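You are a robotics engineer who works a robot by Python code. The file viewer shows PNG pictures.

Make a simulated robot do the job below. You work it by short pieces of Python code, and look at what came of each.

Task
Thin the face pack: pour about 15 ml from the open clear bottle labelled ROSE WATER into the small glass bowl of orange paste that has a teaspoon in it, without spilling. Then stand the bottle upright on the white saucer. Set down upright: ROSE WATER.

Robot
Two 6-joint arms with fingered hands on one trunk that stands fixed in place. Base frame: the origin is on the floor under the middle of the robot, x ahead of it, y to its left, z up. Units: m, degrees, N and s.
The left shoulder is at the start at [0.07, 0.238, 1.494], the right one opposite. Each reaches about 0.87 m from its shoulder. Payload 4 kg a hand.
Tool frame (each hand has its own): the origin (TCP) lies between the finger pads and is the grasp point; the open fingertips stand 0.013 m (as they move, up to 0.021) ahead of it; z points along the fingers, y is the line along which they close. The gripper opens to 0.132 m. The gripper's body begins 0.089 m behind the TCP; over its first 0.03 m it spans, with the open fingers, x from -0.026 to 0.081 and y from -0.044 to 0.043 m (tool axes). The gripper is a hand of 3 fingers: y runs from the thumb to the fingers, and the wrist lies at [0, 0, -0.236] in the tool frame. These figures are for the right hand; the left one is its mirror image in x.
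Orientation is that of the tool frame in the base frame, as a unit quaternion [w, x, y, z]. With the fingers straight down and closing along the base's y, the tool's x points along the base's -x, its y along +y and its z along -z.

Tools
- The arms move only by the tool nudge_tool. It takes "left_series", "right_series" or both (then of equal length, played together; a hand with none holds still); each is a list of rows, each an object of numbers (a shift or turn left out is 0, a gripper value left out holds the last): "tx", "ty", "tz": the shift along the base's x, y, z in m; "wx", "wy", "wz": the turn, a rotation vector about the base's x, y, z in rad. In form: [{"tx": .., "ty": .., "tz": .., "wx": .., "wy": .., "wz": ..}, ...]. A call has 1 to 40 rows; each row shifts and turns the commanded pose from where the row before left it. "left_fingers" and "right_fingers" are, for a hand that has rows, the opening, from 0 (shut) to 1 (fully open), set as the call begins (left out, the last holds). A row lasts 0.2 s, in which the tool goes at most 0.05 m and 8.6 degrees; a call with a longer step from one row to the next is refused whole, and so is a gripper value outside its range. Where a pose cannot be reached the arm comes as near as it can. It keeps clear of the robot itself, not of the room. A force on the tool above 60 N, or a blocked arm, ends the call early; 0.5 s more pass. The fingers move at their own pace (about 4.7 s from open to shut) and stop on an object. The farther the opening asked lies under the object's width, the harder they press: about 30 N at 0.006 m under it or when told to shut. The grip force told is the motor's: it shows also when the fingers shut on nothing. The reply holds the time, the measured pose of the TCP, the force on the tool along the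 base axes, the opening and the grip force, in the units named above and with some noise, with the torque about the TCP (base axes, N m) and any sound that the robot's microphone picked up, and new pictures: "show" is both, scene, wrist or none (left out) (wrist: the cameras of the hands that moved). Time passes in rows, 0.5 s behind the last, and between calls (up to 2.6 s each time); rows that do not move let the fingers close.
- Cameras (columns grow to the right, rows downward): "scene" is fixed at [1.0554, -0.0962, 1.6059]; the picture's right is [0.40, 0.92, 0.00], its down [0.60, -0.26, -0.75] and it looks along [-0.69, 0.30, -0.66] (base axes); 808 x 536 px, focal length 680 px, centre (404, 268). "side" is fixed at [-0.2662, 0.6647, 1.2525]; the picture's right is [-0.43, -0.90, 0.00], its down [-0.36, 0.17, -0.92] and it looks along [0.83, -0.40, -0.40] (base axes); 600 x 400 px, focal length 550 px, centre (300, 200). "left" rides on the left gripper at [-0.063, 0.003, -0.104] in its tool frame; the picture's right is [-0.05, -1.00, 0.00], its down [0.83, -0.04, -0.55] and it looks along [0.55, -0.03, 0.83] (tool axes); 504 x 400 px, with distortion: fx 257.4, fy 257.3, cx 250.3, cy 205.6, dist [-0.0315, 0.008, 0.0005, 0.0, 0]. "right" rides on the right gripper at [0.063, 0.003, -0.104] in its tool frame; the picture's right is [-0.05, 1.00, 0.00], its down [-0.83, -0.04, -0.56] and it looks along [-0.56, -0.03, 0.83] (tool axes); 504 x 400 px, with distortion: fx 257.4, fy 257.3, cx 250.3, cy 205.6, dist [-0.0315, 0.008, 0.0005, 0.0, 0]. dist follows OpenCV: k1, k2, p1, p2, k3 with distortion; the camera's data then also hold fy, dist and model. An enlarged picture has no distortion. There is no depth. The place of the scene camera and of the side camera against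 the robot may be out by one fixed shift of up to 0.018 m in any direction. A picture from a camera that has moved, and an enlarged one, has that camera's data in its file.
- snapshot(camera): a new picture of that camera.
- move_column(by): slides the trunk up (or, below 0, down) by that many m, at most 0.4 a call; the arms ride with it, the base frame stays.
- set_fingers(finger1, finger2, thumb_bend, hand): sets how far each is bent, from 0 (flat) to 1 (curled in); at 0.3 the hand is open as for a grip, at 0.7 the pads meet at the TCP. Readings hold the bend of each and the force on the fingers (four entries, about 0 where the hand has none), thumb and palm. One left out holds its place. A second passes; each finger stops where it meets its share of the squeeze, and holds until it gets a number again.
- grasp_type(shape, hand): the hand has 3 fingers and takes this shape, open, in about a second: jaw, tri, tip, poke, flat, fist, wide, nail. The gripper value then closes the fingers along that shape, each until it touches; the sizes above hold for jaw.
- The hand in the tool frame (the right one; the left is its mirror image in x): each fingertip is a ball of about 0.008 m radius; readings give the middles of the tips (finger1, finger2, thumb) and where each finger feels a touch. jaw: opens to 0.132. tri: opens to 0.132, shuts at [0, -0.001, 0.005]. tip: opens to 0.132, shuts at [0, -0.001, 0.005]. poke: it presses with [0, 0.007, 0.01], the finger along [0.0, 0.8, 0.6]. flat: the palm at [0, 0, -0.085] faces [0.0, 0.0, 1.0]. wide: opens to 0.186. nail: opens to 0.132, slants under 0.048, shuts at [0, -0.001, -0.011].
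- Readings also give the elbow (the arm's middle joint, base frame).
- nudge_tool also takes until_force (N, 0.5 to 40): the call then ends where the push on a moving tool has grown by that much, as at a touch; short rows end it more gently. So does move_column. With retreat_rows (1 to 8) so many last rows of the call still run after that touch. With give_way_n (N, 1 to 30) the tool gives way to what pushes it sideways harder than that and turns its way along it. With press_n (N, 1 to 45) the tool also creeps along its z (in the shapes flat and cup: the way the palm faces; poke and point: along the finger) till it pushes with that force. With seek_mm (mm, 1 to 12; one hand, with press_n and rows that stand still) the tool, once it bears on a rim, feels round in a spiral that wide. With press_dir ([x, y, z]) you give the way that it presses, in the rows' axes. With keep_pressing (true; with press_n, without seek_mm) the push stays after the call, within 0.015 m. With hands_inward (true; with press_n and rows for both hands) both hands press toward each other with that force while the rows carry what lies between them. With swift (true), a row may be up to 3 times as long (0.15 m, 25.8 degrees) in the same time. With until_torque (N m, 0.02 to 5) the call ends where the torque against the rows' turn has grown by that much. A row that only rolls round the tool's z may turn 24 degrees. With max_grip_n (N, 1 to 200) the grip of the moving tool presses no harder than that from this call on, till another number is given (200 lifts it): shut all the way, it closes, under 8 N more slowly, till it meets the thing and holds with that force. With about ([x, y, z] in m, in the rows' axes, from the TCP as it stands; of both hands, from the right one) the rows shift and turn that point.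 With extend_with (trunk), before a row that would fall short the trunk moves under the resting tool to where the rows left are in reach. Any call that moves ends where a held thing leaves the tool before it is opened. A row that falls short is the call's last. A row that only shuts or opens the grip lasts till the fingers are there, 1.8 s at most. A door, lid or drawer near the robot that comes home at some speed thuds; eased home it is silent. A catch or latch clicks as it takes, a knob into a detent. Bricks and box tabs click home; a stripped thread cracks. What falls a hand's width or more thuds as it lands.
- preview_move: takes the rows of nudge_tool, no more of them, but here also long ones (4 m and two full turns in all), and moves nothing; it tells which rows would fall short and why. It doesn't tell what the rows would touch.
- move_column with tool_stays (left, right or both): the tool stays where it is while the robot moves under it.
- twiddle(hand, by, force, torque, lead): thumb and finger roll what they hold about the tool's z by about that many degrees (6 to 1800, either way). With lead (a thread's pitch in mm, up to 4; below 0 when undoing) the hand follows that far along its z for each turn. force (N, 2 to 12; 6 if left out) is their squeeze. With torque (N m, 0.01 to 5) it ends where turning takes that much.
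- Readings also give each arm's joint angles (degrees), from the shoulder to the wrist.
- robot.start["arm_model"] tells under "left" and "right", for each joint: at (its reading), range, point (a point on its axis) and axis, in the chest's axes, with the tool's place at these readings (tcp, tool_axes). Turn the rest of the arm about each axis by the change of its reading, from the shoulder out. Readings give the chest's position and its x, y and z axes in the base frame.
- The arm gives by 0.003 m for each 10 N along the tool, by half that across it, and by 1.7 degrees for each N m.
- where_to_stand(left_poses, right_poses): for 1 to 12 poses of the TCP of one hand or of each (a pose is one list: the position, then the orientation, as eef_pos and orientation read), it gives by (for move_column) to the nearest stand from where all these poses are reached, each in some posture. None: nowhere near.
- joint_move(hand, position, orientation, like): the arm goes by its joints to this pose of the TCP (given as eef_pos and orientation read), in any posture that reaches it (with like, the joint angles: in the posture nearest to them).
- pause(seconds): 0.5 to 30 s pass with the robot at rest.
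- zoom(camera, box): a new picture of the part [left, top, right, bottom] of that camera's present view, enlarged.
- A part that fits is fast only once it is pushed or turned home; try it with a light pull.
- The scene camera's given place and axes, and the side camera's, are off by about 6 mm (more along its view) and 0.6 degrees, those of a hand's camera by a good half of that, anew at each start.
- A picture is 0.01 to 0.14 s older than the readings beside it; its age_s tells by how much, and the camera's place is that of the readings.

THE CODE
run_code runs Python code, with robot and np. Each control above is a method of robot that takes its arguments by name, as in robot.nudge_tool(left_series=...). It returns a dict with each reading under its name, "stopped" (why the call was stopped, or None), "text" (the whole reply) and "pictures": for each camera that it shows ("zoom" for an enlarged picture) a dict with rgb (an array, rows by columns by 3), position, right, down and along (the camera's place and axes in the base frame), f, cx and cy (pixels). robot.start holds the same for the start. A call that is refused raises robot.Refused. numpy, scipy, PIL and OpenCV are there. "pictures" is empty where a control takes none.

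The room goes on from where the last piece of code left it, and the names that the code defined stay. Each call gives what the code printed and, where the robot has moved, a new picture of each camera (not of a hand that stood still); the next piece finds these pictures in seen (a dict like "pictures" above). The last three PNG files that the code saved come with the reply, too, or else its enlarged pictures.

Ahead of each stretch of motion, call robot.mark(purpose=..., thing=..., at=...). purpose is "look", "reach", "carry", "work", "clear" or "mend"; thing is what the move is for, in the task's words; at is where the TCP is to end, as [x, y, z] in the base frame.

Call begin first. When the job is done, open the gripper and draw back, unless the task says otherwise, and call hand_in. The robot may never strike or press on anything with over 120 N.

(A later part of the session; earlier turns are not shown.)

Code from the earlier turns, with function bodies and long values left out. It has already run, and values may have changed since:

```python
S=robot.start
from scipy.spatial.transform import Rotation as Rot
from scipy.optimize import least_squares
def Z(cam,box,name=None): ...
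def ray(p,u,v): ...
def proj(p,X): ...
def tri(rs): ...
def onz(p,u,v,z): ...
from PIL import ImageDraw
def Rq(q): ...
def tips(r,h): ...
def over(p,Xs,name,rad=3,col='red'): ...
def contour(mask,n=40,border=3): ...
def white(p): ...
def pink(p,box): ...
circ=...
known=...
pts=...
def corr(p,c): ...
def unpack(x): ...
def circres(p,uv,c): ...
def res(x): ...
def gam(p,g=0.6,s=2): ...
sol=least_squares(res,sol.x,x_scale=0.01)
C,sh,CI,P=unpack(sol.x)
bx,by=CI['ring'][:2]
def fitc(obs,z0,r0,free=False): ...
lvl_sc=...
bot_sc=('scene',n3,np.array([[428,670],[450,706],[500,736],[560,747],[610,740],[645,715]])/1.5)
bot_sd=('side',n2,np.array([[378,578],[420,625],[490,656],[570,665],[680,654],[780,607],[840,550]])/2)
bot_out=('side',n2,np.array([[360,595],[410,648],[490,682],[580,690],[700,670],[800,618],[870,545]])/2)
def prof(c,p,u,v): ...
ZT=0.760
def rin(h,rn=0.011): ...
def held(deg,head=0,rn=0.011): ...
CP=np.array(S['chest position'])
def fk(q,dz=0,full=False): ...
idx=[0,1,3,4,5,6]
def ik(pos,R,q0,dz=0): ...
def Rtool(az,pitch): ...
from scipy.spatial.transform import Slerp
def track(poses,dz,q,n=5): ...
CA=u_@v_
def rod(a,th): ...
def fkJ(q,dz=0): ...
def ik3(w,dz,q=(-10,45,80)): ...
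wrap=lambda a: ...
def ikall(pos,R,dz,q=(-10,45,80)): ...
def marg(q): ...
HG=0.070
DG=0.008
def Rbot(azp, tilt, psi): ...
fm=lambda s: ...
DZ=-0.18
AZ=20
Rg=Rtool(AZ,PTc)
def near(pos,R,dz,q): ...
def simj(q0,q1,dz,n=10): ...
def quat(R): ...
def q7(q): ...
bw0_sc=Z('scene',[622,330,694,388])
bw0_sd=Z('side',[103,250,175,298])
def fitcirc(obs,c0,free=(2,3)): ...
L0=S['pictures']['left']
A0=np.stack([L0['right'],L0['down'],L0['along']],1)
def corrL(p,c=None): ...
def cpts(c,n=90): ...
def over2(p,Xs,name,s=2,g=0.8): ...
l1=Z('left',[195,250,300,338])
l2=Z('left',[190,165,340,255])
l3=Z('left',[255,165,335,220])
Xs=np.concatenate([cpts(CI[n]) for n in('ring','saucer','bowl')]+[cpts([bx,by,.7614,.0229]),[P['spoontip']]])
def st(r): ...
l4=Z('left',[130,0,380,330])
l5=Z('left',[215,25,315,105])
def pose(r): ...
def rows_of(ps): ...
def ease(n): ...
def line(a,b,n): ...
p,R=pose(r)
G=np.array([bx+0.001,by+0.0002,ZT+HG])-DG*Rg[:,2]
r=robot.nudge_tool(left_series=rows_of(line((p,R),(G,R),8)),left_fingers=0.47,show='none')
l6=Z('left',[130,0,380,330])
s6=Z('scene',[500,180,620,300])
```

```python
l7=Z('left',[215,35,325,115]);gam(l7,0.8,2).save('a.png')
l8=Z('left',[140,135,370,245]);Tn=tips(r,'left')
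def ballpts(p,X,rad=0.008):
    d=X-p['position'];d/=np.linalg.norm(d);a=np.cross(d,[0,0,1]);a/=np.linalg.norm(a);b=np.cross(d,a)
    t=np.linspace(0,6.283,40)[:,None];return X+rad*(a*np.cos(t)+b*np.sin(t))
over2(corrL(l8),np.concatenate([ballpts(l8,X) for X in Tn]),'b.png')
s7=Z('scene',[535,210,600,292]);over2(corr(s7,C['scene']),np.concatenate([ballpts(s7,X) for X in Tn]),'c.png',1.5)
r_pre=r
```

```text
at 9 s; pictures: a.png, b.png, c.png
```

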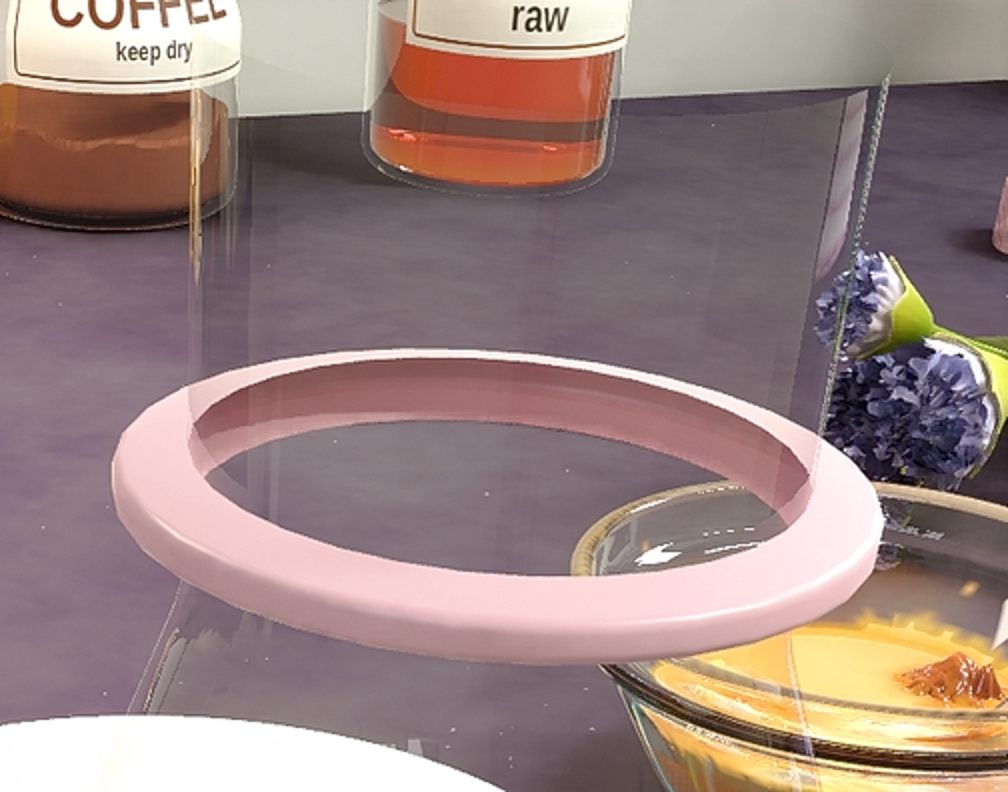

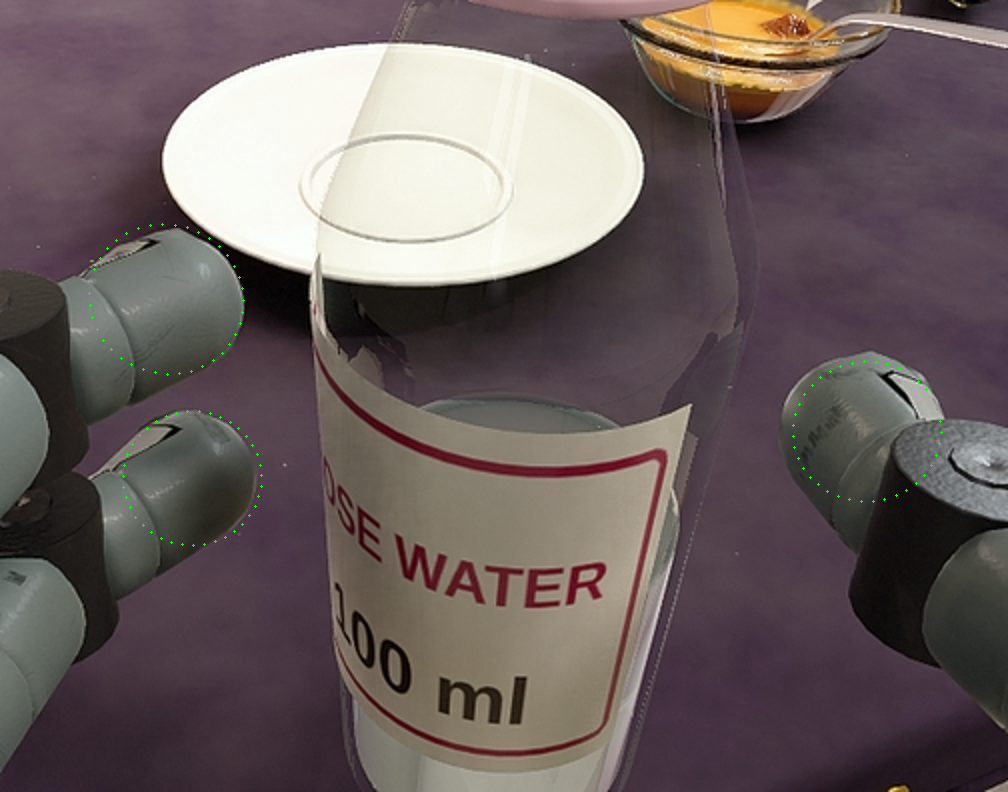

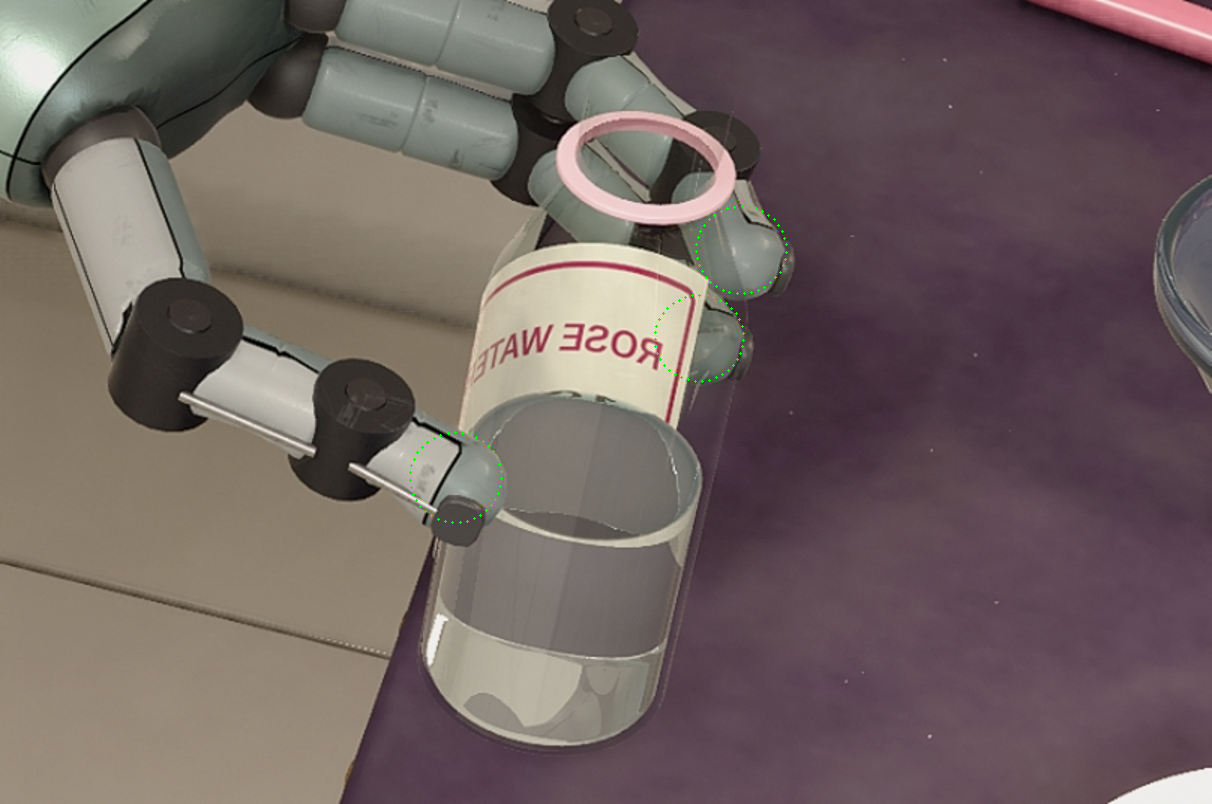

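```python
_corr=corr
def cc(p,k,c): return corrL(p,c) if k=='left' else corr(p,c)
circ['ring']+=[('left',l1,np.array([[370,160],[392,95],[445,52],[510,38],[580,55],[630,98],[650,162],[630,228],[580,272],[512,288],[440,272],[388,222]])/2),
  ('left',l5,np.array([[201,478],[225,428],[300,395],[430,384],[600,400],[720,438],[780,480],[794,520],[760,565],[680,597],[540,606],[380,590],[260,555],[215,518]])/2),
  ('left',l7,np.array([[111,480],[135,420],[220,372],[430,349],[620,366],[770,410],[860,470],[883,535],[850,597],[740,645],[560,664],[360,645],[200,590],[135,540]])/2)]
circ['saucer']+=[('left',l2,contour(white(l2)))]
circ['bowl']=[('scene',bw0_sc,np.array([[212,320],[240,220],[330,140],[500,104],[680,135],[850,225],[960,345],[1002,470],[975,575],[880,650],[700,686],[540,660],[380,570],[250,440]])/1.5),
  ('side',bw0_sd,np.array([[141,400],[180,305],[300,208],[500,136],[700,111],[880,135],[990,190],[1036,250],[1010,360],[900,450],[700,525],[480,553],[280,530],[175,470]])/2),
  ('left',l3,np.array([[111,315],[135,245],[220,182],[350,156],[480,178],[600,240],[665,310],[684,380],[640,470],[560,512],[430,530],[290,500],[170,420]])/2)]
circ['bot']=[(c,p,uv) for c,p,uv in(bot_sc,bot_sd)]+[('left',l1,np.array([[345,680],[400,735],[470,751],[545,735],[595,690]])/2),('left',l6,np.array([[428,660],[455,691],[495,702],[535,693],[562,668]])/2),('left',l4,np.array([[441,565],[465,589],[495,596],[528,589],[551,568]])/2)]
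c0={n:CI.get(n,[bx,by,.7624,.0214]) for n in circ}
pts['spoontip'].append(('left',l3,(972/2,606/2)));pts['well']+=[('left',l2,(293.5/2,498/2))]
known+=[('left',l8,Tn,[[167/2,302/2],[189/2,477/2],[858/2,428/2]]),('scene',s7,Tn,[[743/1.5,254/1.5],[702/1.5,340/1.5],[459/1.5,483/1.5]])]
def res(x):
    C,sh,CI,P=unpack(x);r=[]
    r+=list(sh/0.009)
    for c in('scene','side'): r+=list((C[c][:3]-sh)/0.006)+list(C[c][3:]/0.008)
    r+=list(C['left'][:3]/0.003)+list(C['left'][3:]/0.006)
    r+=list((CI['bot'][:2]-CI['ring'][:2])/0.0002)+list((CI['saucer'][:2]-P['well'][:2])/0.0003)
    for c,p,X,uv in known:
        q=cc(p,c,C[c]);dep=(X-q['position'])@q['along']
        r+=list(((proj(q,X)-uv)/q['f']*dep[:,None]).ravel()/0.001)
    for n in circ:
        for c,p,uv in circ[n]:
            r+=list(circres(cc(p,c,C[c]),uv,CI[n])/0.0008*np.sqrt(5/len(uv)))
    for n in pts:
        for c,p,uv in pts[n]:
            q=cc(p,c,C[c]);dep=(P[n]-q['position'])@q['along']
            r+=list((proj(q,P[n])[0]-uv)/q['f']*dep/0.001)
    return np.array(r)
x0=np.r_[sol.x[:21],np.concatenate([c0[n] for n in circ]),np.concatenate([P[n] for n in pts])]
sol=least_squares(res,x0,x_scale=0.01,max_nfev=15)
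C,sh,CI,P=unpack(sol.x);print(sol.cost,C,sh,CI,P,sep='\n')
bx,by=CI['ring'][:2]
print('level',fitc([lvl_sc],.81,.02),'bot',fitc([bot_sc],.76,.02),'out',fitc([bot_out],.76,.02))
p,R=pose(r);print('axis in tool',R.T@(np.array([bx,by,p[2]-0.001])-p))
def profL(p,u,v):
    o,d=ray(corrL(p),u,v);t=((np.array([bx,by])-o[:2])@d[:2])/(d[:2]@d[:2]);X=o+t*d
    return round(X[2],4),round(np.hypot(X[0]-bx,X[1]-by),4)
print([profL(l7,u/2,v/2) for u,v in((892,70),(190,45),(187,300),(835,390))],[profL(l5,u/2,v/2) for u,v in((784,160),(266,140))])
```

```text
22.542629844982546
{'scene': array([ 0.0063,  0.0111, -0.0051,  0.001 ,  0.0007,  0.0013]), 'side': array([ 0.0024,  0.0036,  0.0012, -0.0028, -0.0049, -0.0013]), 'left': array([ 0.0038,  0.0031,  0.0037,  0.0091,  0.0021, -0.0017])}
[ 0.0036  0.006  -0.0016]
{'saucer': array([0.4621, 0.6296, 0.7761, 0.0597]), 'ring': array([0.3205, 0.5534, 0.8827, 0.0158]), 'bowl': array([0.566 , 0.566 , 0.793 , 0.0431]), 'blue': array([0.3164, 0.7444, 0.7902, 0.0441]), 'bot': array([0.3205, 0.5534, 0.7634, 0.0213])}
{'spoontip': array([0.522 , 0.4786, 0.8101]), 'well': array([0.4621, 0.6297, 0.7649]), 'ferrule': array([0.252 , 0.8207, 0.7677]), 'spoon2': array([0.2212, 0.8942, 0.7726])}
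level (array([0.8131, 0.022 ]), np.float64(0.24)) bot (array([0.7633, 0.0213]), np.float64(0.15)) out (array([0.7627, 0.0229]), np.float64(0.12))
axis in tool [-0.0002 -0.0009  0.0065]
[(np.float64(0.8986), np.float64(0.0127)), (np.float64(0.8977), np.float64(0.0123)), (np.float64(0.8894), np.float64(0.0124)), (np.float64(0.8881), np.float64(0.0128))] [(np.float64(0.8983), np.float64(0.0127)), (np.float64(0.8976), np.float64(0.0125))]
at 9 s; pictures: none, as the robot has not moved
```

```python
ZT=0.7612
d=R[:,2]*0.002
r=robot.nudge_tool(left_series=[dict(tx=float(d[0]),ty=float(d[1]),tz=0.0)]+[{}]*6,left_fingers=0.0,max_grip_n=20,show='none');st(r)
l9=Z('left',[130,0,380,330]);over2(corrL(l9),np.concatenate([cpts(CI[n]) for n in('ring','bot','saucer','bowl')]),'a.png')
s9=Z('scene',[535,210,600,292]);over2(corr(s9,C['scene']),np.concatenate([cpts(CI[n]) for n in('ring','bot')]),'b.png',1.5)
```

```text
t 10.8 stopped None
  eef_pos [0.3162, 0.5521, 0.8302]
  orientation [0.631, -0.133, 0.757, 0.109]
  ft_force [0.4, -0.5, 0.3]
  moment [-0.03, 0.01, -0.01]
  finger_gap 0.0405
  gripper_force 19.6
  finger forces [8.5, 9.2, 0.0, 0.0, 18.1, 0.0]
  fingertips [[-0.0122, 0.0284, 0.0049], [0.0123, 0.0281, 0.005], [0.0003, -0.0284, 0.0042]]
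  joint angles [-47.6, 40.2, 0.0, 87.6, -111.8, -41.7, -106.8]
  chest [0.0016, 0.0008, 1.315]
at 11 s; pictures: scene, left, side, a.png, b.png
```

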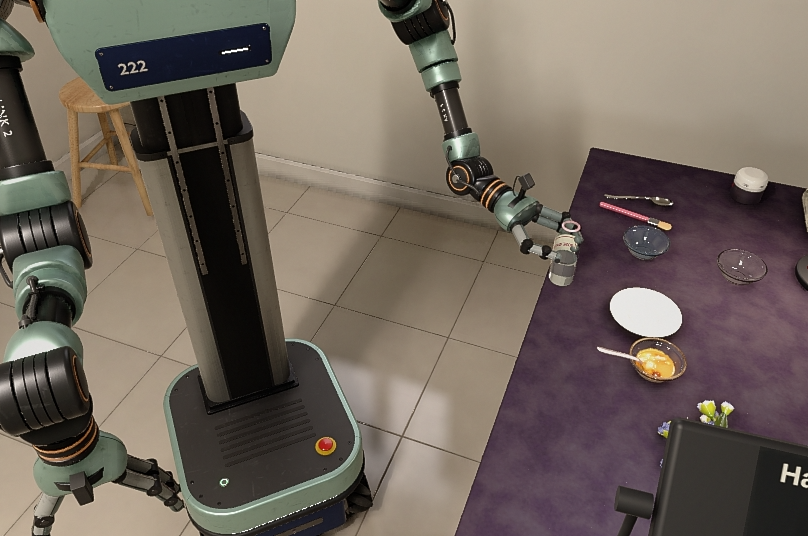

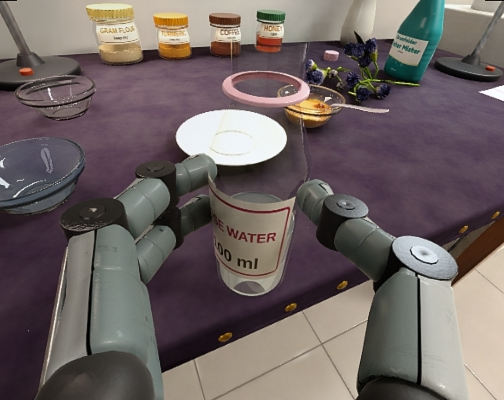

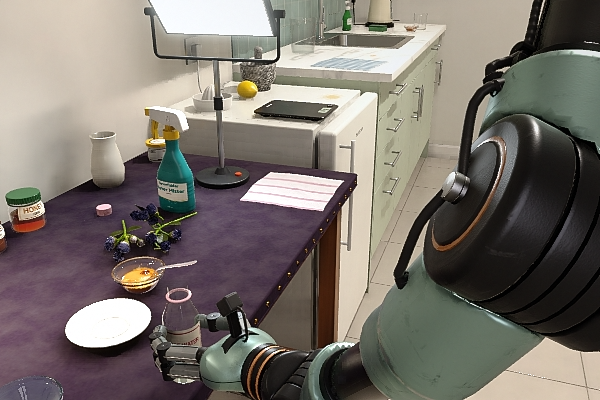

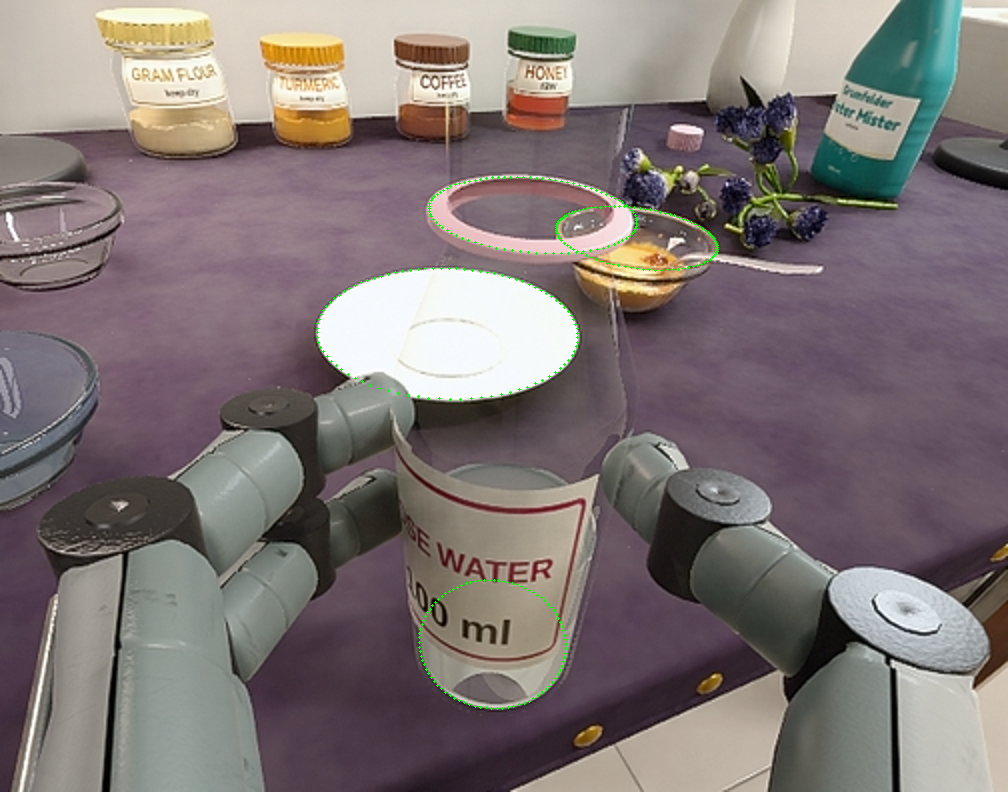

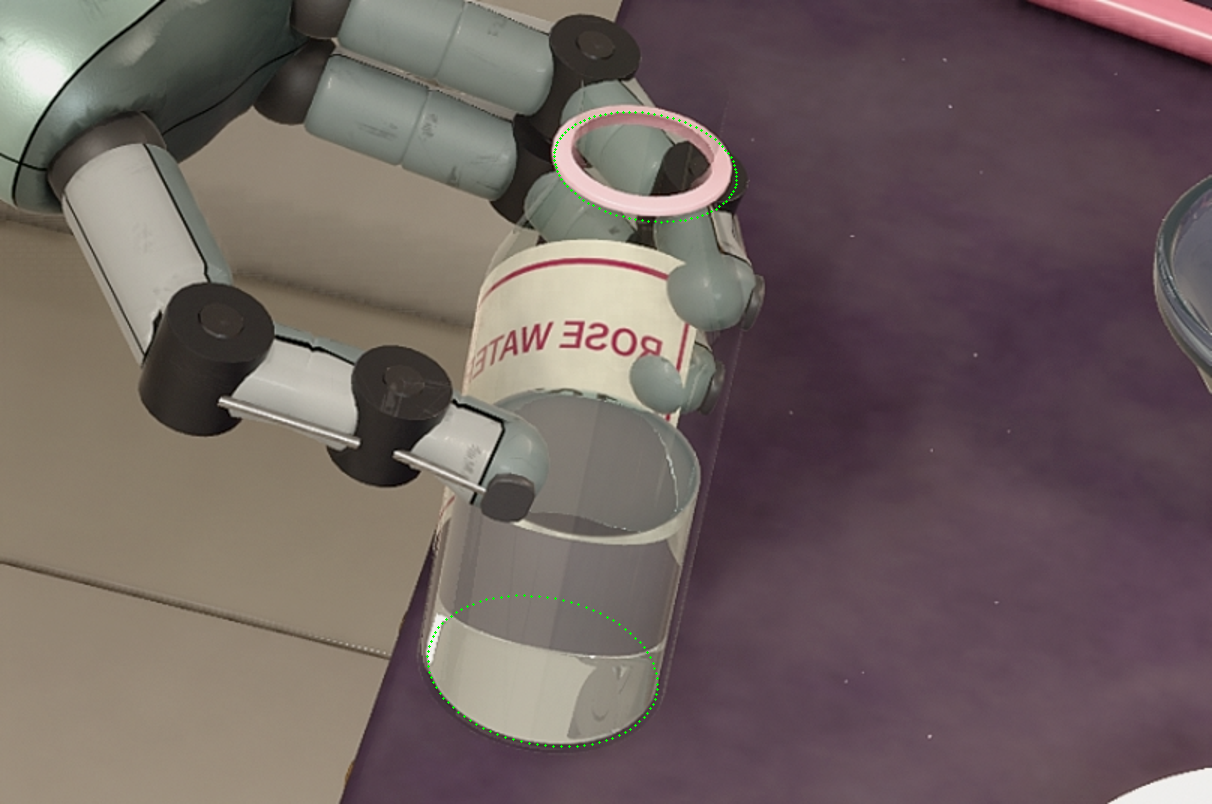

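```python
r_grip=r;pg,Rgg=pose(r)
B0=Rgg.T@(np.array([bx,by,ZT])-pg)      # bottom centre in tool
RB=Rgg.T@Rbot(AZ,0,0)                   # bottle frame in tool
HT=0.137
BOWL=CI['bowl'][:3].copy();AZP=4
dP=np.array([np.cos(np.radians(AZP)),np.sin(np.radians(AZP)),0])
LIPB=np.array([0.0118,0,HT])
def tool_for(lip,azp,tilt):
    Rb=Rbot(azp,tilt,0);Rt=Rb@RB.T;return np.array(lip)-Rb@LIPB-Rt@B0,Rt
def binfo(p,R):
    Rb=R@RB;o=p+R@B0;a=Rb[:,2];tilt=np.degrees(np.arccos(a[2]))
    dn=-np.array([0,0,1.])+a*a[2];dn/=max(np.linalg.norm(dn),1e-9)
    return dict(tilt=round(tilt,2),az=round(np.degrees(np.arctan2(a[1],a[0])),1),lip=(o+a*HT+dn*0.0118).round(4),heel=(o+dn*0.0229).round(4))
def lip_at(tilt):
    t=np.radians(tilt);z=max(0.794+HT*np.cos(t)+0.0111*np.sin(t),0.823)
    return np.r_[(BOWL-0.006*dP)[:2],z]
qn=np.array(r['left_joint angles'])[idx]
LIFT=(pg+[0.012,0.004,0.075],Rgg);ql=near(*LIFT,DZ,qn)
for T in(60,70,80,86):
    q1=near(*tool_for(lip_at(T),AZP,T),DZ,np.array([20,35,60,-150,70,-100]));print(T,q1,binfo(*tool_for(lip_at(T),AZP,T)))
PP=tool_for(lip_at(65)+[0,0,0.012],AZP,65);q1=near(*PP,DZ,np.array([20,35,60,-150,70,-100]))
print(ql,q1)
for s in np.linspace(0,1,11):
    p_,R_,_,_,_=fkJ(ql*(1-s)+q1*s,DZ);print(p_.round(3),binfo(p_,R_))
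```

```text
60 [   2.042    51.6674   79.8269 -126.4666   66.2029  -94.3205] {'tilt': np.float64(60.0), 'az': np.float64(4.0), 'lip': array([0.56  , 0.5656, 0.8721]), 'heel': array([0.4472, 0.5577, 0.794 ])}
70 [  12.8424   45.3648   71.1265 -134.2646   79.9219  -99.3702] {'tilt': np.float64(70.0), 'az': np.float64(4.0), 'lip': array([0.56  , 0.5656, 0.8513]), 'heel': array([0.4354, 0.5569, 0.794 ])}
80 [  24.5974   39.0941   57.9466 -144.8896   89.2043 -105.4301] {'tilt': np.float64(80.0), 'az': np.float64(4.0), 'lip': array([0.56  , 0.5656, 0.8287]), 'heel': array([0.4273, 0.5563, 0.794 ])}
86 [  32.5381   36.0497   48.2127 -152.0868   93.0787 -108.9816] {'tilt': np.float64(86.0), 'az': np.float64(4.0), 'lip': array([0.56  , 0.5656, 0.823 ]), 'heel': array([0.4244, 0.5561, 0.8024])}
[ -62.526    60.7155  103.837   -84.922   -54.0476 -118.0683] [   7.0382   49.9737   77.6469 -128.8724   74.5256  -95.5718]
[0.328 0.556 0.905] {'tilt': np.float64(0.0), 'az': np.float64(-23.9), 'lip': array([0.3432, 0.5526, 0.9732]), 'heel': array([0.3534, 0.5481, 0.8362])}
[0.368 0.538 0.888] {'tilt': np.float64(4.28), 'az': np.float64(32.6), 'lip': array([0.3867, 0.5476, 0.9549]), 'heel': array([0.3874, 0.548 , 0.8175])}
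[0.402 0.523 0.873] {'tilt': np.float64(8.95), 'az': np.float64(21.7), 'lip': array([0.4274, 0.5311, 0.9376]), 'heel': array([0.4177, 0.5273, 0.8005])}
[0.431 0.512 0.859] {'tilt': np.float64(14.23), 'az': np.float64(13.0), 'lip': array([0.4626, 0.5184, 0.9208]), 'heel': array([0.4403, 0.5133, 0.7853])}
[0.454 0.507 0.847] {'tilt': np.float64(20.18), 'az': np.float64(6.7), 'lip': array([0.4927, 0.5109, 0.9048]), 'heel': array([0.4561, 0.5067, 0.7724])}
[0.472 0.508 0.837] {'tilt': np.float64(26.76), 'az': np.float64(2.4), 'lip': array([0.5175, 0.5092, 0.8903]), 'heel': array([0.4658, 0.5071, 0.7629])}
[0.486 0.514 0.831] {'tilt': np.float64(33.84), 'az': np.float64(-0.1), 'lip': array([0.5372, 0.5133, 0.8781]), 'heel': array([0.4701, 0.5134, 0.7581])}
[0.494 0.524 0.829] {'tilt': np.float64(41.32), 'az': np.float64(-0.9), 'lip': array([0.5515, 0.5224, 0.8694]), 'heel': array([0.4694, 0.5238, 0.7592])}
[0.498 0.536 0.833] {'tilt': np.float64(49.06), 'az': np.float64(-0.4), 'lip': array([0.5602, 0.5354, 0.8653]), 'heel': array([0.464 , 0.5361, 0.7671])}
[0.497 0.549 0.843] {'tilt': np.float64(56.98), 'az': np.float64(1.3), 'lip': array([0.563 , 0.5504, 0.8665]), 'heel': array([0.4542, 0.548 , 0.7826])}
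[0.492 0.561 0.86 ] {'tilt': np.float64(65.0), 'az': np.float64(4.0), 'lip': array([0.56  , 0.5657, 0.8739]), 'heel': array([0.4408, 0.5573, 0.806 ])}
at 11 s; pictures: none, as the robot has not moved
```

```python
def tool_tcp(tcp,az,tilt): return np.array(tcp),Rbot(az,tilt,0)@RB.T
def sim_carry(A,B,qa,qb,n=8):
    qa=near(*A,DZ,qa);qb=near(*B,DZ,qb);print(qa.round(),qb.round())
    for s in np.linspace(0,1,n+1):
        p_,R_,_,_,_=fkJ(qa*(1-s)+qb*s,DZ);b=binfo(p_,R_);print('  ',p_.round(3),b['tilt'],b['az'],b['heel'])
    return qa,qb
QB=np.array([10,45,70,-130,70,-100])
for A,B in ((tool_tcp([0.375,0.562,0.90],17,5),tool_for(lip_at(55)+[0,0,0.03],AZP,55)),(tool_tcp([0.39,0.565,0.895],15,10),tool_for(lip_at(55)+[0,0,0.025],AZP,55))):
    qa,qb=sim_carry(A,B,qn,QB)
    print([near(*x,DZ,qn).round().tolist() for x in line((pg,Rgg),A,4)])
```

```text
[ -58.   66.  103.  -78.  -46. -120.] [  -5.   60.   87. -120.   59.  -89.]
   [0.375 0.562 0.9  ] 5.0 17.0 [0.3953 0.568  0.8288]
   [0.412 0.537 0.892] 9.25 27.8 [0.4267 0.5432 0.8191]
   [0.442 0.518 0.884] 14.17 22.9 [0.4507 0.5199 0.8105]
   [0.464 0.506 0.877] 19.67 15.6 [0.4666 0.5048 0.803 ]
   [0.48  0.502 0.871] 25.87 9.2 [0.475  0.4998 0.7974]
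   [0.492 0.507 0.868] 32.7 4.7 [0.4773 0.5048 0.7952]
   [0.498 0.52  0.868] 39.99 2.4 [0.4743 0.518  0.798 ]
   [0.499 0.539 0.874] 47.51 2.2 [0.4666 0.537  0.8073]
   [0.495 0.561 0.886] 55.0 4.0 [0.4544 0.5583 0.824 ]
[[-47.0, 40.0, 87.0, -112.0, -42.0, -107.0], [-49.0, 43.0, 90.0, -107.0, -41.0, -110.0], [-52.0, 51.0, 96.0, -95.0, -41.0, -116.0], [-56.0, 61.0, 101.0, -83.0, -43.0, -120.0], [-58.0, 66.0, 103.0, -78.0, -46.0, -120.0]]
[ -60.   74.  103.  -71.  -43. -119.] [  -4.   59.   86. -121.   59.  -89.]
   [0.39  0.565 0.895] 10.0 15.0 [0.4045 0.5687 0.8223]
   [0.422 0.542 0.89 ] 13.37 21.2 [0.4321 0.545  0.8169]
   [0.447 0.525 0.885] 17.55 18.5 [0.452  0.525  0.8115]
   [0.466 0.514 0.88 ] 22.41 13.1 [0.4648 0.5123 0.806 ]
   [0.48  0.511 0.875] 27.97 7.9 [0.4715 0.5085 0.8012]
   [0.489 0.515 0.871] 34.2 4.0 [0.4732 0.5132 0.7985]
   [0.495 0.526 0.87 ] 40.93 2.1 [0.4706 0.5248 0.7996]
   [0.497 0.543 0.873] 47.94 2.1 [0.4642 0.5409 0.8061]
   [0.495 0.561 0.881] 55.0 4.0 [0.4544 0.5583 0.819 ]
[[-47.0, 40.0, 87.0, -112.0, -42.0, -107.0], [-49.0, 44.0, 91.0, -106.0, -40.0, -110.0], [-52.0, 53.0, 96.0, -92.0, -38.0, -117.0], [-56.0, 66.0, 101.0, -77.0, -40.0, -121.0], [-60.0, 74.0, 103.0, -71.0, -43.0, -119.0]]
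at 11 s; pictures: none, as the robot has not moved
```

```python
A=tool_tcp([0.37,0.56,0.907],19,2);B=tool_for(lip_at(55)+[-0.004,0,0.05],AZP,55)
qa,qb=sim_carry(A,B,qn,QB)
sl=Slerp([0,1],Rot.from_matrix([Rgg,A[1]]));path=[]
for s in ease(10):
    h=s**2;pp=pg+(A[0]-pg)*np.array([h,h,1-(1-s)**1.5]);path.append((pp,sl(min(h,1)).as_matrix()))
rows=rows_of(path);print(robot.preview_move(left_series=rows)['text'])
robot.mark(purpose='carry',thing='clear bottle labelled ROSE WATER',at=[float(v) for v in B[0]])
r=robot.nudge_tool(left_series=rows,show='none');st(r)
def bcirc(p,R,h,rad,n=72):
    t=np.linspace(0,2*np.pi,n,endpoint=False);return p+R@B0+np.stack([rad*np.cos(t),rad*np.sin(t),h+0*t],1)@(R@RB).T
def bmodel(r):
    p,R=pose(r);return np.concatenate([bcirc(p,R,0.1215,0.0158),bcirc(p,R,0.0022,0.0213),bcirc(p,R,HT,0.0125,24)])
l10=Z('left',[130,0,380,330]);over2(corrL(l10),bmodel(r),'a.png')
```

```text
[ -57.   63.  103.  -79.  -48. -122.] [  -7.   65.   90. -117.   58.  -85.]
   [0.37  0.56  0.907] 2.0 19.0 [0.3936 0.5679 0.8371]
   [0.411 0.532 0.899] 6.98 39.3 [0.4266 0.5418 0.8269]
   [0.443 0.509 0.892] 12.37 30.7 [0.454  0.5133 0.8185]
   [0.467 0.495 0.886] 18.24 20.7 [0.4712 0.4943 0.8116]
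   [0.483 0.49  0.881] 24.79 12.4 [0.4794 0.4871 0.8071]
   [0.494 0.495 0.879] 31.98 6.5 [0.4804 0.4921 0.8063]
   [0.498 0.51  0.882] 39.61 3.2 [0.4755 0.5076 0.8113]
   [0.498 0.533 0.89 ] 47.4 2.4 [0.4654 0.5309 0.8235]
   [0.491 0.561 0.906] 55.0 4.0 [0.4505 0.5582 0.844 ]
every row is in reach
left fingertips at the last pose, as now bent (base frame): [[0.367, 0.589, 0.917], [0.363, 0.588, 0.894], [0.383, 0.534, 0.906]]
t 13.3 stopped None
  eef_pos [0.3699, 0.5592, 0.9064]
  orientation [0.621, -0.129, 0.766, 0.106]
  ft_force [0.4, -0.1, -1.0]
  moment [-0.03, 0.02, 0.01]
  finger_gap 0.0404
  gripper_force 19.8
  finger forces [8.8, 8.8, 0.0, 0.1, 18.0, 0.0]
  fingertips [[-0.0122, 0.0284, 0.0049], [0.0123, 0.0281, 0.005], [0.0003, -0.0284, 0.0042]]
  joint angles [-56.9, 62.1, 0.0, 103.3, -79.8, -48.3, -122.3]
  chest [0.0026, 0.0013, 1.3146]
at 13 s; pictures: scene, left, side, a.png
```

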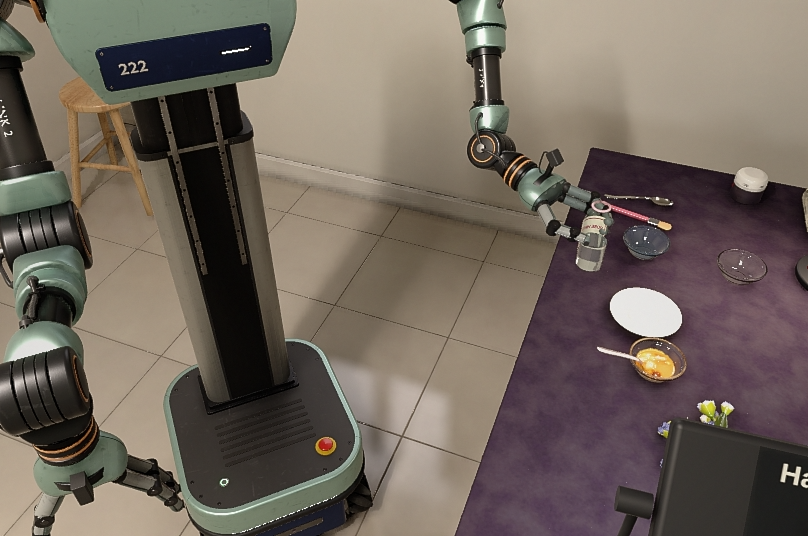

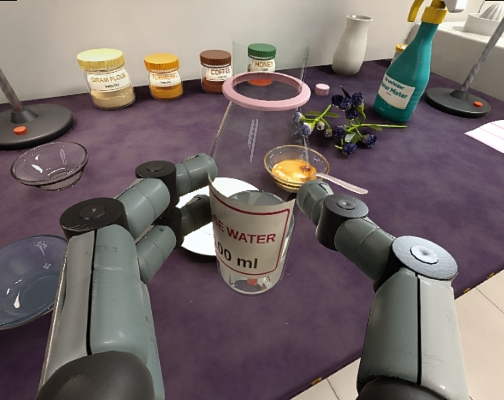

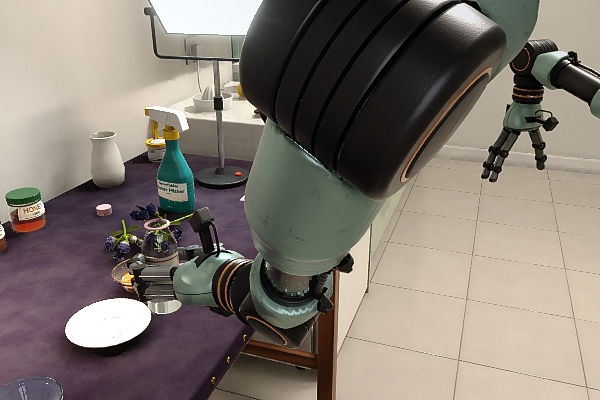

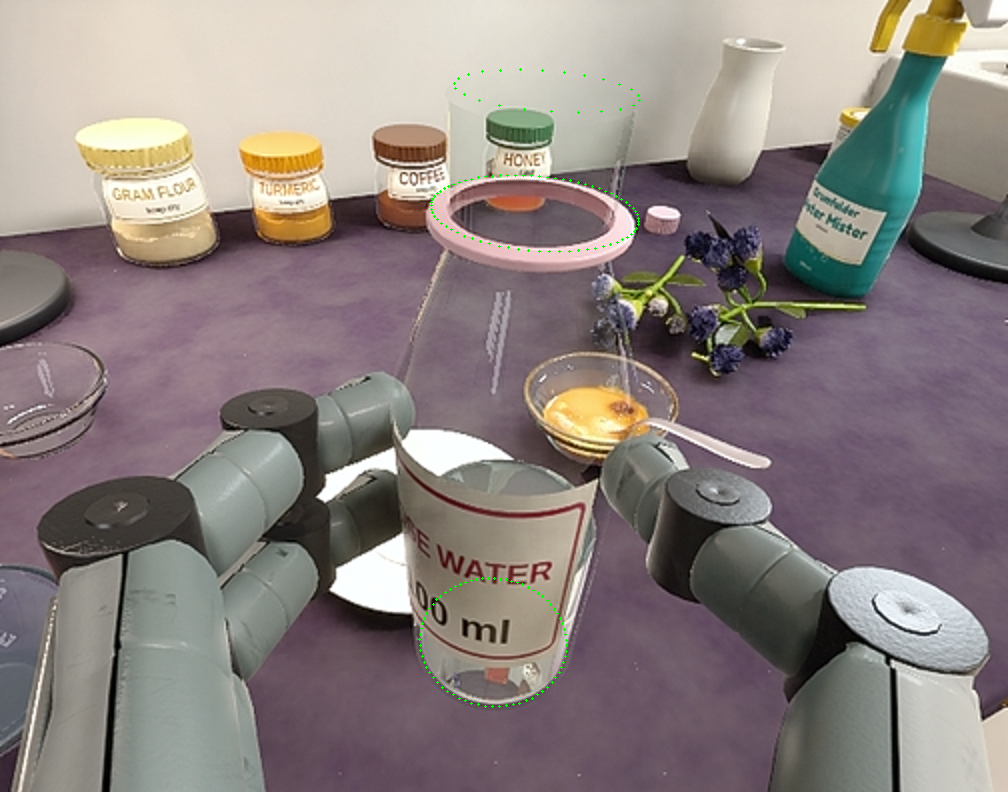

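```python
lA_ring=Z('left',[215,35,325,115]);lA_lab=Z('left',[180,170,330,300]);r_A=r
r=robot.joint_move(hand='left',position=[float(v) for v in B[0]],orientation=quat(B[1]),like=q7(qb));st(r)
print(binfo(*pose(r)))
l11=Z('left',[130,0,380,330]);over2(corrL(l11),bmodel(r),'a.png')
s11=Z('scene',[590,250,730,390]);over2(corr(s11,C['scene']),bmodel(r),'b.png',1.5)
```

```text
Traceback (most recent call last):
  File "code22", line 3, in <module>
    r=robot.joint_move(hand='left',position=[float(v) for v in B[0]],orientation=quat(B[1]),like=q7(qb));st(r)
Refused: it found no way there; nothing moved
at 13 s; pictures: scene, side, 044_zoom.png, 045_zoom.png
```

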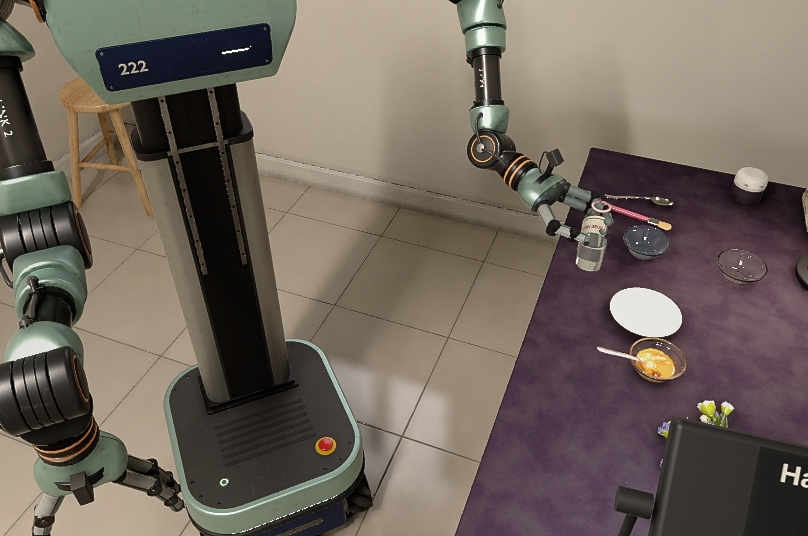

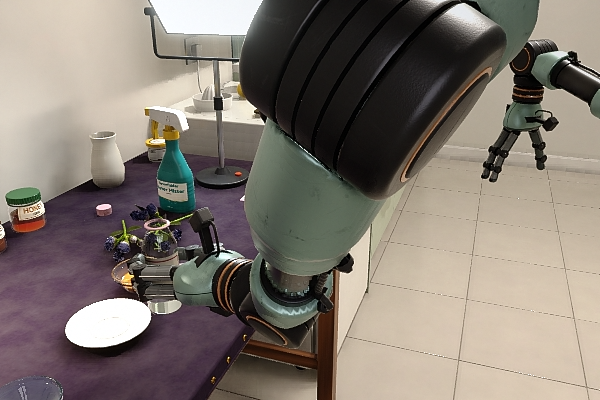

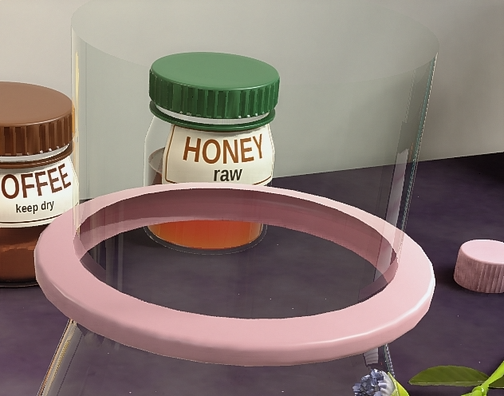

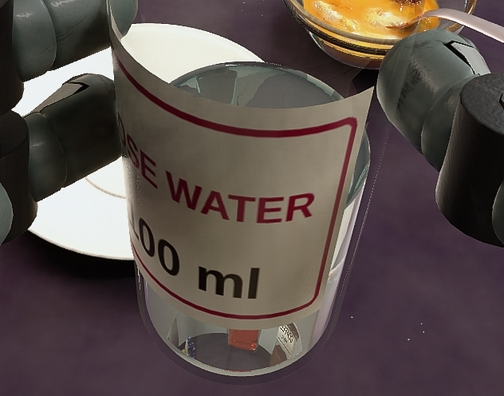

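```python
def setchest(r):
    global CP,CA
    CP=np.array(r['chest position'])-[0,0,DZ];a=np.array(r['chest axes']).T;u_,_,v_=np.linalg.svd(a);CA=u_@v_
setchest(r)
p,R=pose(r);qn=np.array(r['left_joint angles'])[idx]
pm,Rm=fkJ(qn,DZ)[:2];print('model err',p-pm,np.degrees(Rot.from_matrix(R@Rm.T).as_rotvec()))
def design(q0,q1,n,bulge=(0,0,0.01),w=300):
    p0=fkJ(q0,DZ)[0];p1=fkJ(q1,DZ)[0];ss=np.linspace(0,1,13)
    def qs(c,s): c=c.reshape(2,6);return q0*(1-s)+q1*s+c[0]*np.sin(np.pi*s)+c[1]*np.sin(2*np.pi*s)
    def f(c):
        out=list(c[:6]*0.5)+list(c[6:]*2)
        for s in ss[1:-1]:
            pp,RR=fkJ(qs(c,s),DZ)[:2]
            out+=list((pp-(p0*(1-s)+p1*s+np.array(bulge)*np.sin(np.pi*s)))*w*np.array([.3,.6,1]))+[RR[2,1]*20]
        return np.array(out)
    c=least_squares(f,np.zeros(12)).x
    return lambda s:qs(c,s)
T1=72
B=tool_for(lip_at(T1)+[0,0,0.006],AZP,T1);qb=near(*B,DZ,QB)
qf=design(qn,qb,0,bulge=(0,0,0.015))
for s in np.linspace(0,1,13):
    p_,R_=fkJ(qf(s),DZ)[:2];b=binfo(p_,R_);print(qf(s).round(),p_.round(3),b['tilt'],b['az'],b['heel'])
def jpath(qf,ss,start,end):
    a=fkJ(qf(0),DZ);b=fkJ(qf(1),DZ)
    d0=start[0]-a[0];d1=end[0]-b[0];w0=Rot.from_matrix(start[1]@a[1].T).as_rotvec();w1=Rot.from_matrix(end[1]@b[1].T).as_rotvec()
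    out=[]
    for s in ss:
        p_,R_=fkJ(qf(s),DZ)[:2];out.append((p_+d0*(1-s)+d1*s,Rot.from_rotvec(w0*(1-s)+w1*s).as_matrix()@R_))
    return out
for n in(18,24,32):
    path=jpath(qf,ease(n),(p,R),B);rows=rows_of(path)
    pv=robot.preview_move(left_series=rows);print(n,pv['text'],[k for k in pv])
print('straight',robot.preview_move(left_series=rows_of(line((p,R),B,24)))['text'])
```

```text
model err [ 0.003   0.001  -0.0011] [-0.0562 -0.0229  0.0271]
[ -57.   62.  103.  -80.  -48. -122.] [0.367 0.558 0.907] 1.56 6.3 [0.3921 0.5617 0.8378]
[ -53.   64.  100.  -82.  -40. -120.] [0.399 0.556 0.903] 4.3 3.9 [0.4212 0.5584 0.8321]
[ -48.   66.   97.  -85.  -31. -117.] [0.428 0.556 0.9  ] 7.73 -0.5 [0.4454 0.5567 0.8276]
[ -44.   68.   95.  -88.  -22. -114.] [0.452 0.556 0.897] 11.83 -3.1 [0.4647 0.5561 0.8239]
[ -39.   68.   93.  -91.  -12. -112.] [0.472 0.556 0.895] 16.55 -4.6 [0.4787 0.5555 0.8207]
[ -33.   68.   91.  -94.   -1. -110.] [0.487 0.555 0.892] 21.82 -5.6 [0.4872 0.5551 0.8175]
[ -28.   67.   89.  -98.   11. -108.] [0.498 0.555 0.888] 27.57 -6.2 [0.4902 0.5559 0.8143]
[ -21.   65.   87. -103.   22. -106.] [0.504 0.558 0.883] 33.75 -6.5 [0.4884 0.5592 0.8106]
[ -14.   62.   85. -108.   35. -105.] [0.506 0.563 0.877] 40.33 -5.9 [0.4824 0.5651 0.8063]
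[  -7.   58.   82. -114.   47. -104.] [0.505 0.569 0.868] 47.35 -4.4 [0.473  0.5716 0.8014]
[   0.   54.   78. -121.   59. -102.] [0.502 0.574 0.859] 54.92 -2.0 [0.4608 0.575  0.7968]
[   8.   49.   74. -128.   71. -101.] [0.496 0.572 0.851] 63.13 1.0 [0.447  0.5709 0.795 ]
[  15.   45.   69. -136.   83. -100.] [0.49  0.561 0.847] 72.0 4.0 [0.4334 0.5568 0.8   ]
18 every row is in reach
left fingertips at the last pose, as now bent (base frame): [[0.501, 0.591, 0.844], [0.477, 0.589, 0.841], [0.493, 0.533, 0.844]] ['stopped', 'text', 'every row is in reach', 'left fingertips at the last pose, as now bent (base frame)', 'pictures']
24 every row is in reach
left fingertips at the last pose, as now bent (base frame): [[0.501, 0.591, 0.844], [0.477, 0.589, 0.841], [0.493, 0.533, 0.844]] ['stopped', 'text', 'every row is in reach', 'left fingertips at the last pose, as now bent (base frame)', 'pictures']
32 every row is in reach
left fingertips at the last pose, as now bent (base frame): [[0.501, 0.591, 0.844], [0.477, 0.589, 0.841], [0.493, 0.533, 0.844]] ['stopped', 'text', 'every row is in reach', 'left fingertips at the last pose, as now bent (base frame)', 'pictures']
straight left hand would fall short: row 7, 8, 12, 13, 14, 15, 17, 18 (row 7: joint 1 at its end (1 is at the shoulder); short by 0.005 m and 3.0 degrees; another posture of the arm reaches the last pose; with extend_with the robot looks for a place from which the rows are in reach)
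left fingertips at the last pose, as now bent (base frame): [[0.501, 0.591, 0.844], [0.477, 0.589, 0.841], [0.493, 0.533, 0.844]]
at 13 s; pictures: scene, side
```

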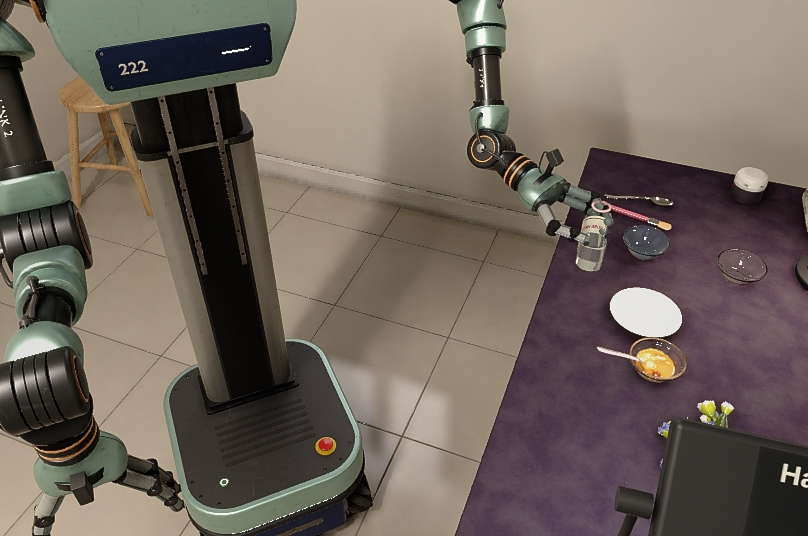

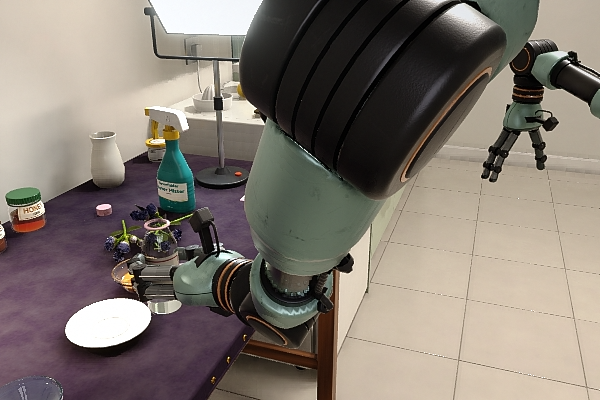

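```python
n=24;ss=ease(n);path=jpath(qf,ss,(p,R),B)
for e in(-3,-2,-1,1,2,3):
    pp=[(a,Rot.from_euler('z',e*np.sin(np.pi*s),degrees=True).as_matrix()@b) for (a,b),s in zip(path,ss)]+[tool_for(lip_at(T),AZP,T) for T in(76,80,84,88)]
    print(e,robot.preview_move(left_series=rows_of(pp))['text'].split('\n')[0])
print(max(np.degrees(np.linalg.norm([x['wx'],x['wy'],x['wz']])) for x in rows_of(path)))
```

```text
-3 left hand would fall short: row 11, 12, 13, 14, 15 (row 11: joint 4 at its end (1 is at the shoulder); short by 0.005 m and 2.0 degrees; another posture of the arm reaches the last pose; with extend_with the robot looks for a place from which the rows are in reach)
-2 left hand would fall short: row 11, 12, 13, 14, 15, 16, 17 (row 11: joint 4 at its end (1 is at the shoulder); short by 0.004 m and 1.0 degrees; another posture of the arm reaches the last pose; with extend_with the robot looks for a place from which the rows are in reach)
-1 left hand would fall short: row 11, 12, 13, 14, 15 (row 11: the arm can't take that pose from this posture; short by 0.004 m and 2.0 degrees; another posture of the arm reaches the last pose; with extend_with the robot looks for a place from which the rows are in reach)
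1 left hand would fall short: row 11, 12, 13, 14, 15, 16, 17, 18, 19, 20, 23, 25, 26 (row 11: the arm can't take that pose from this posture; short by 0.003 m and 1.0 degrees; another posture of the arm reaches the last pose; with extend_with the robot looks for a place from which the rows are in reach)
2 left hand would fall short: row 11, 12, 13, 14, 15, 16, 17, 18, 19, 20, 28 (row 11: the arm can't take that pose from this posture; short by 0.003 m and 1.0 degrees; another posture of the arm reaches the last pose; with extend_with the robot looks for a place from which the rows are in reach)
3 left hand would fall short: row 11, 12, 13, 14, 15, 16, 17, 18, 19, 20, 23, 25, 28 (row 11: the arm can't take that pose from this posture; short by 0.003 m and 1.0 degrees; another posture of the arm reaches the last pose; with extend_with the robot looks for a place from which the rows are in reach)
4.936659773308192
at 13 s; pictures: scene, side
```

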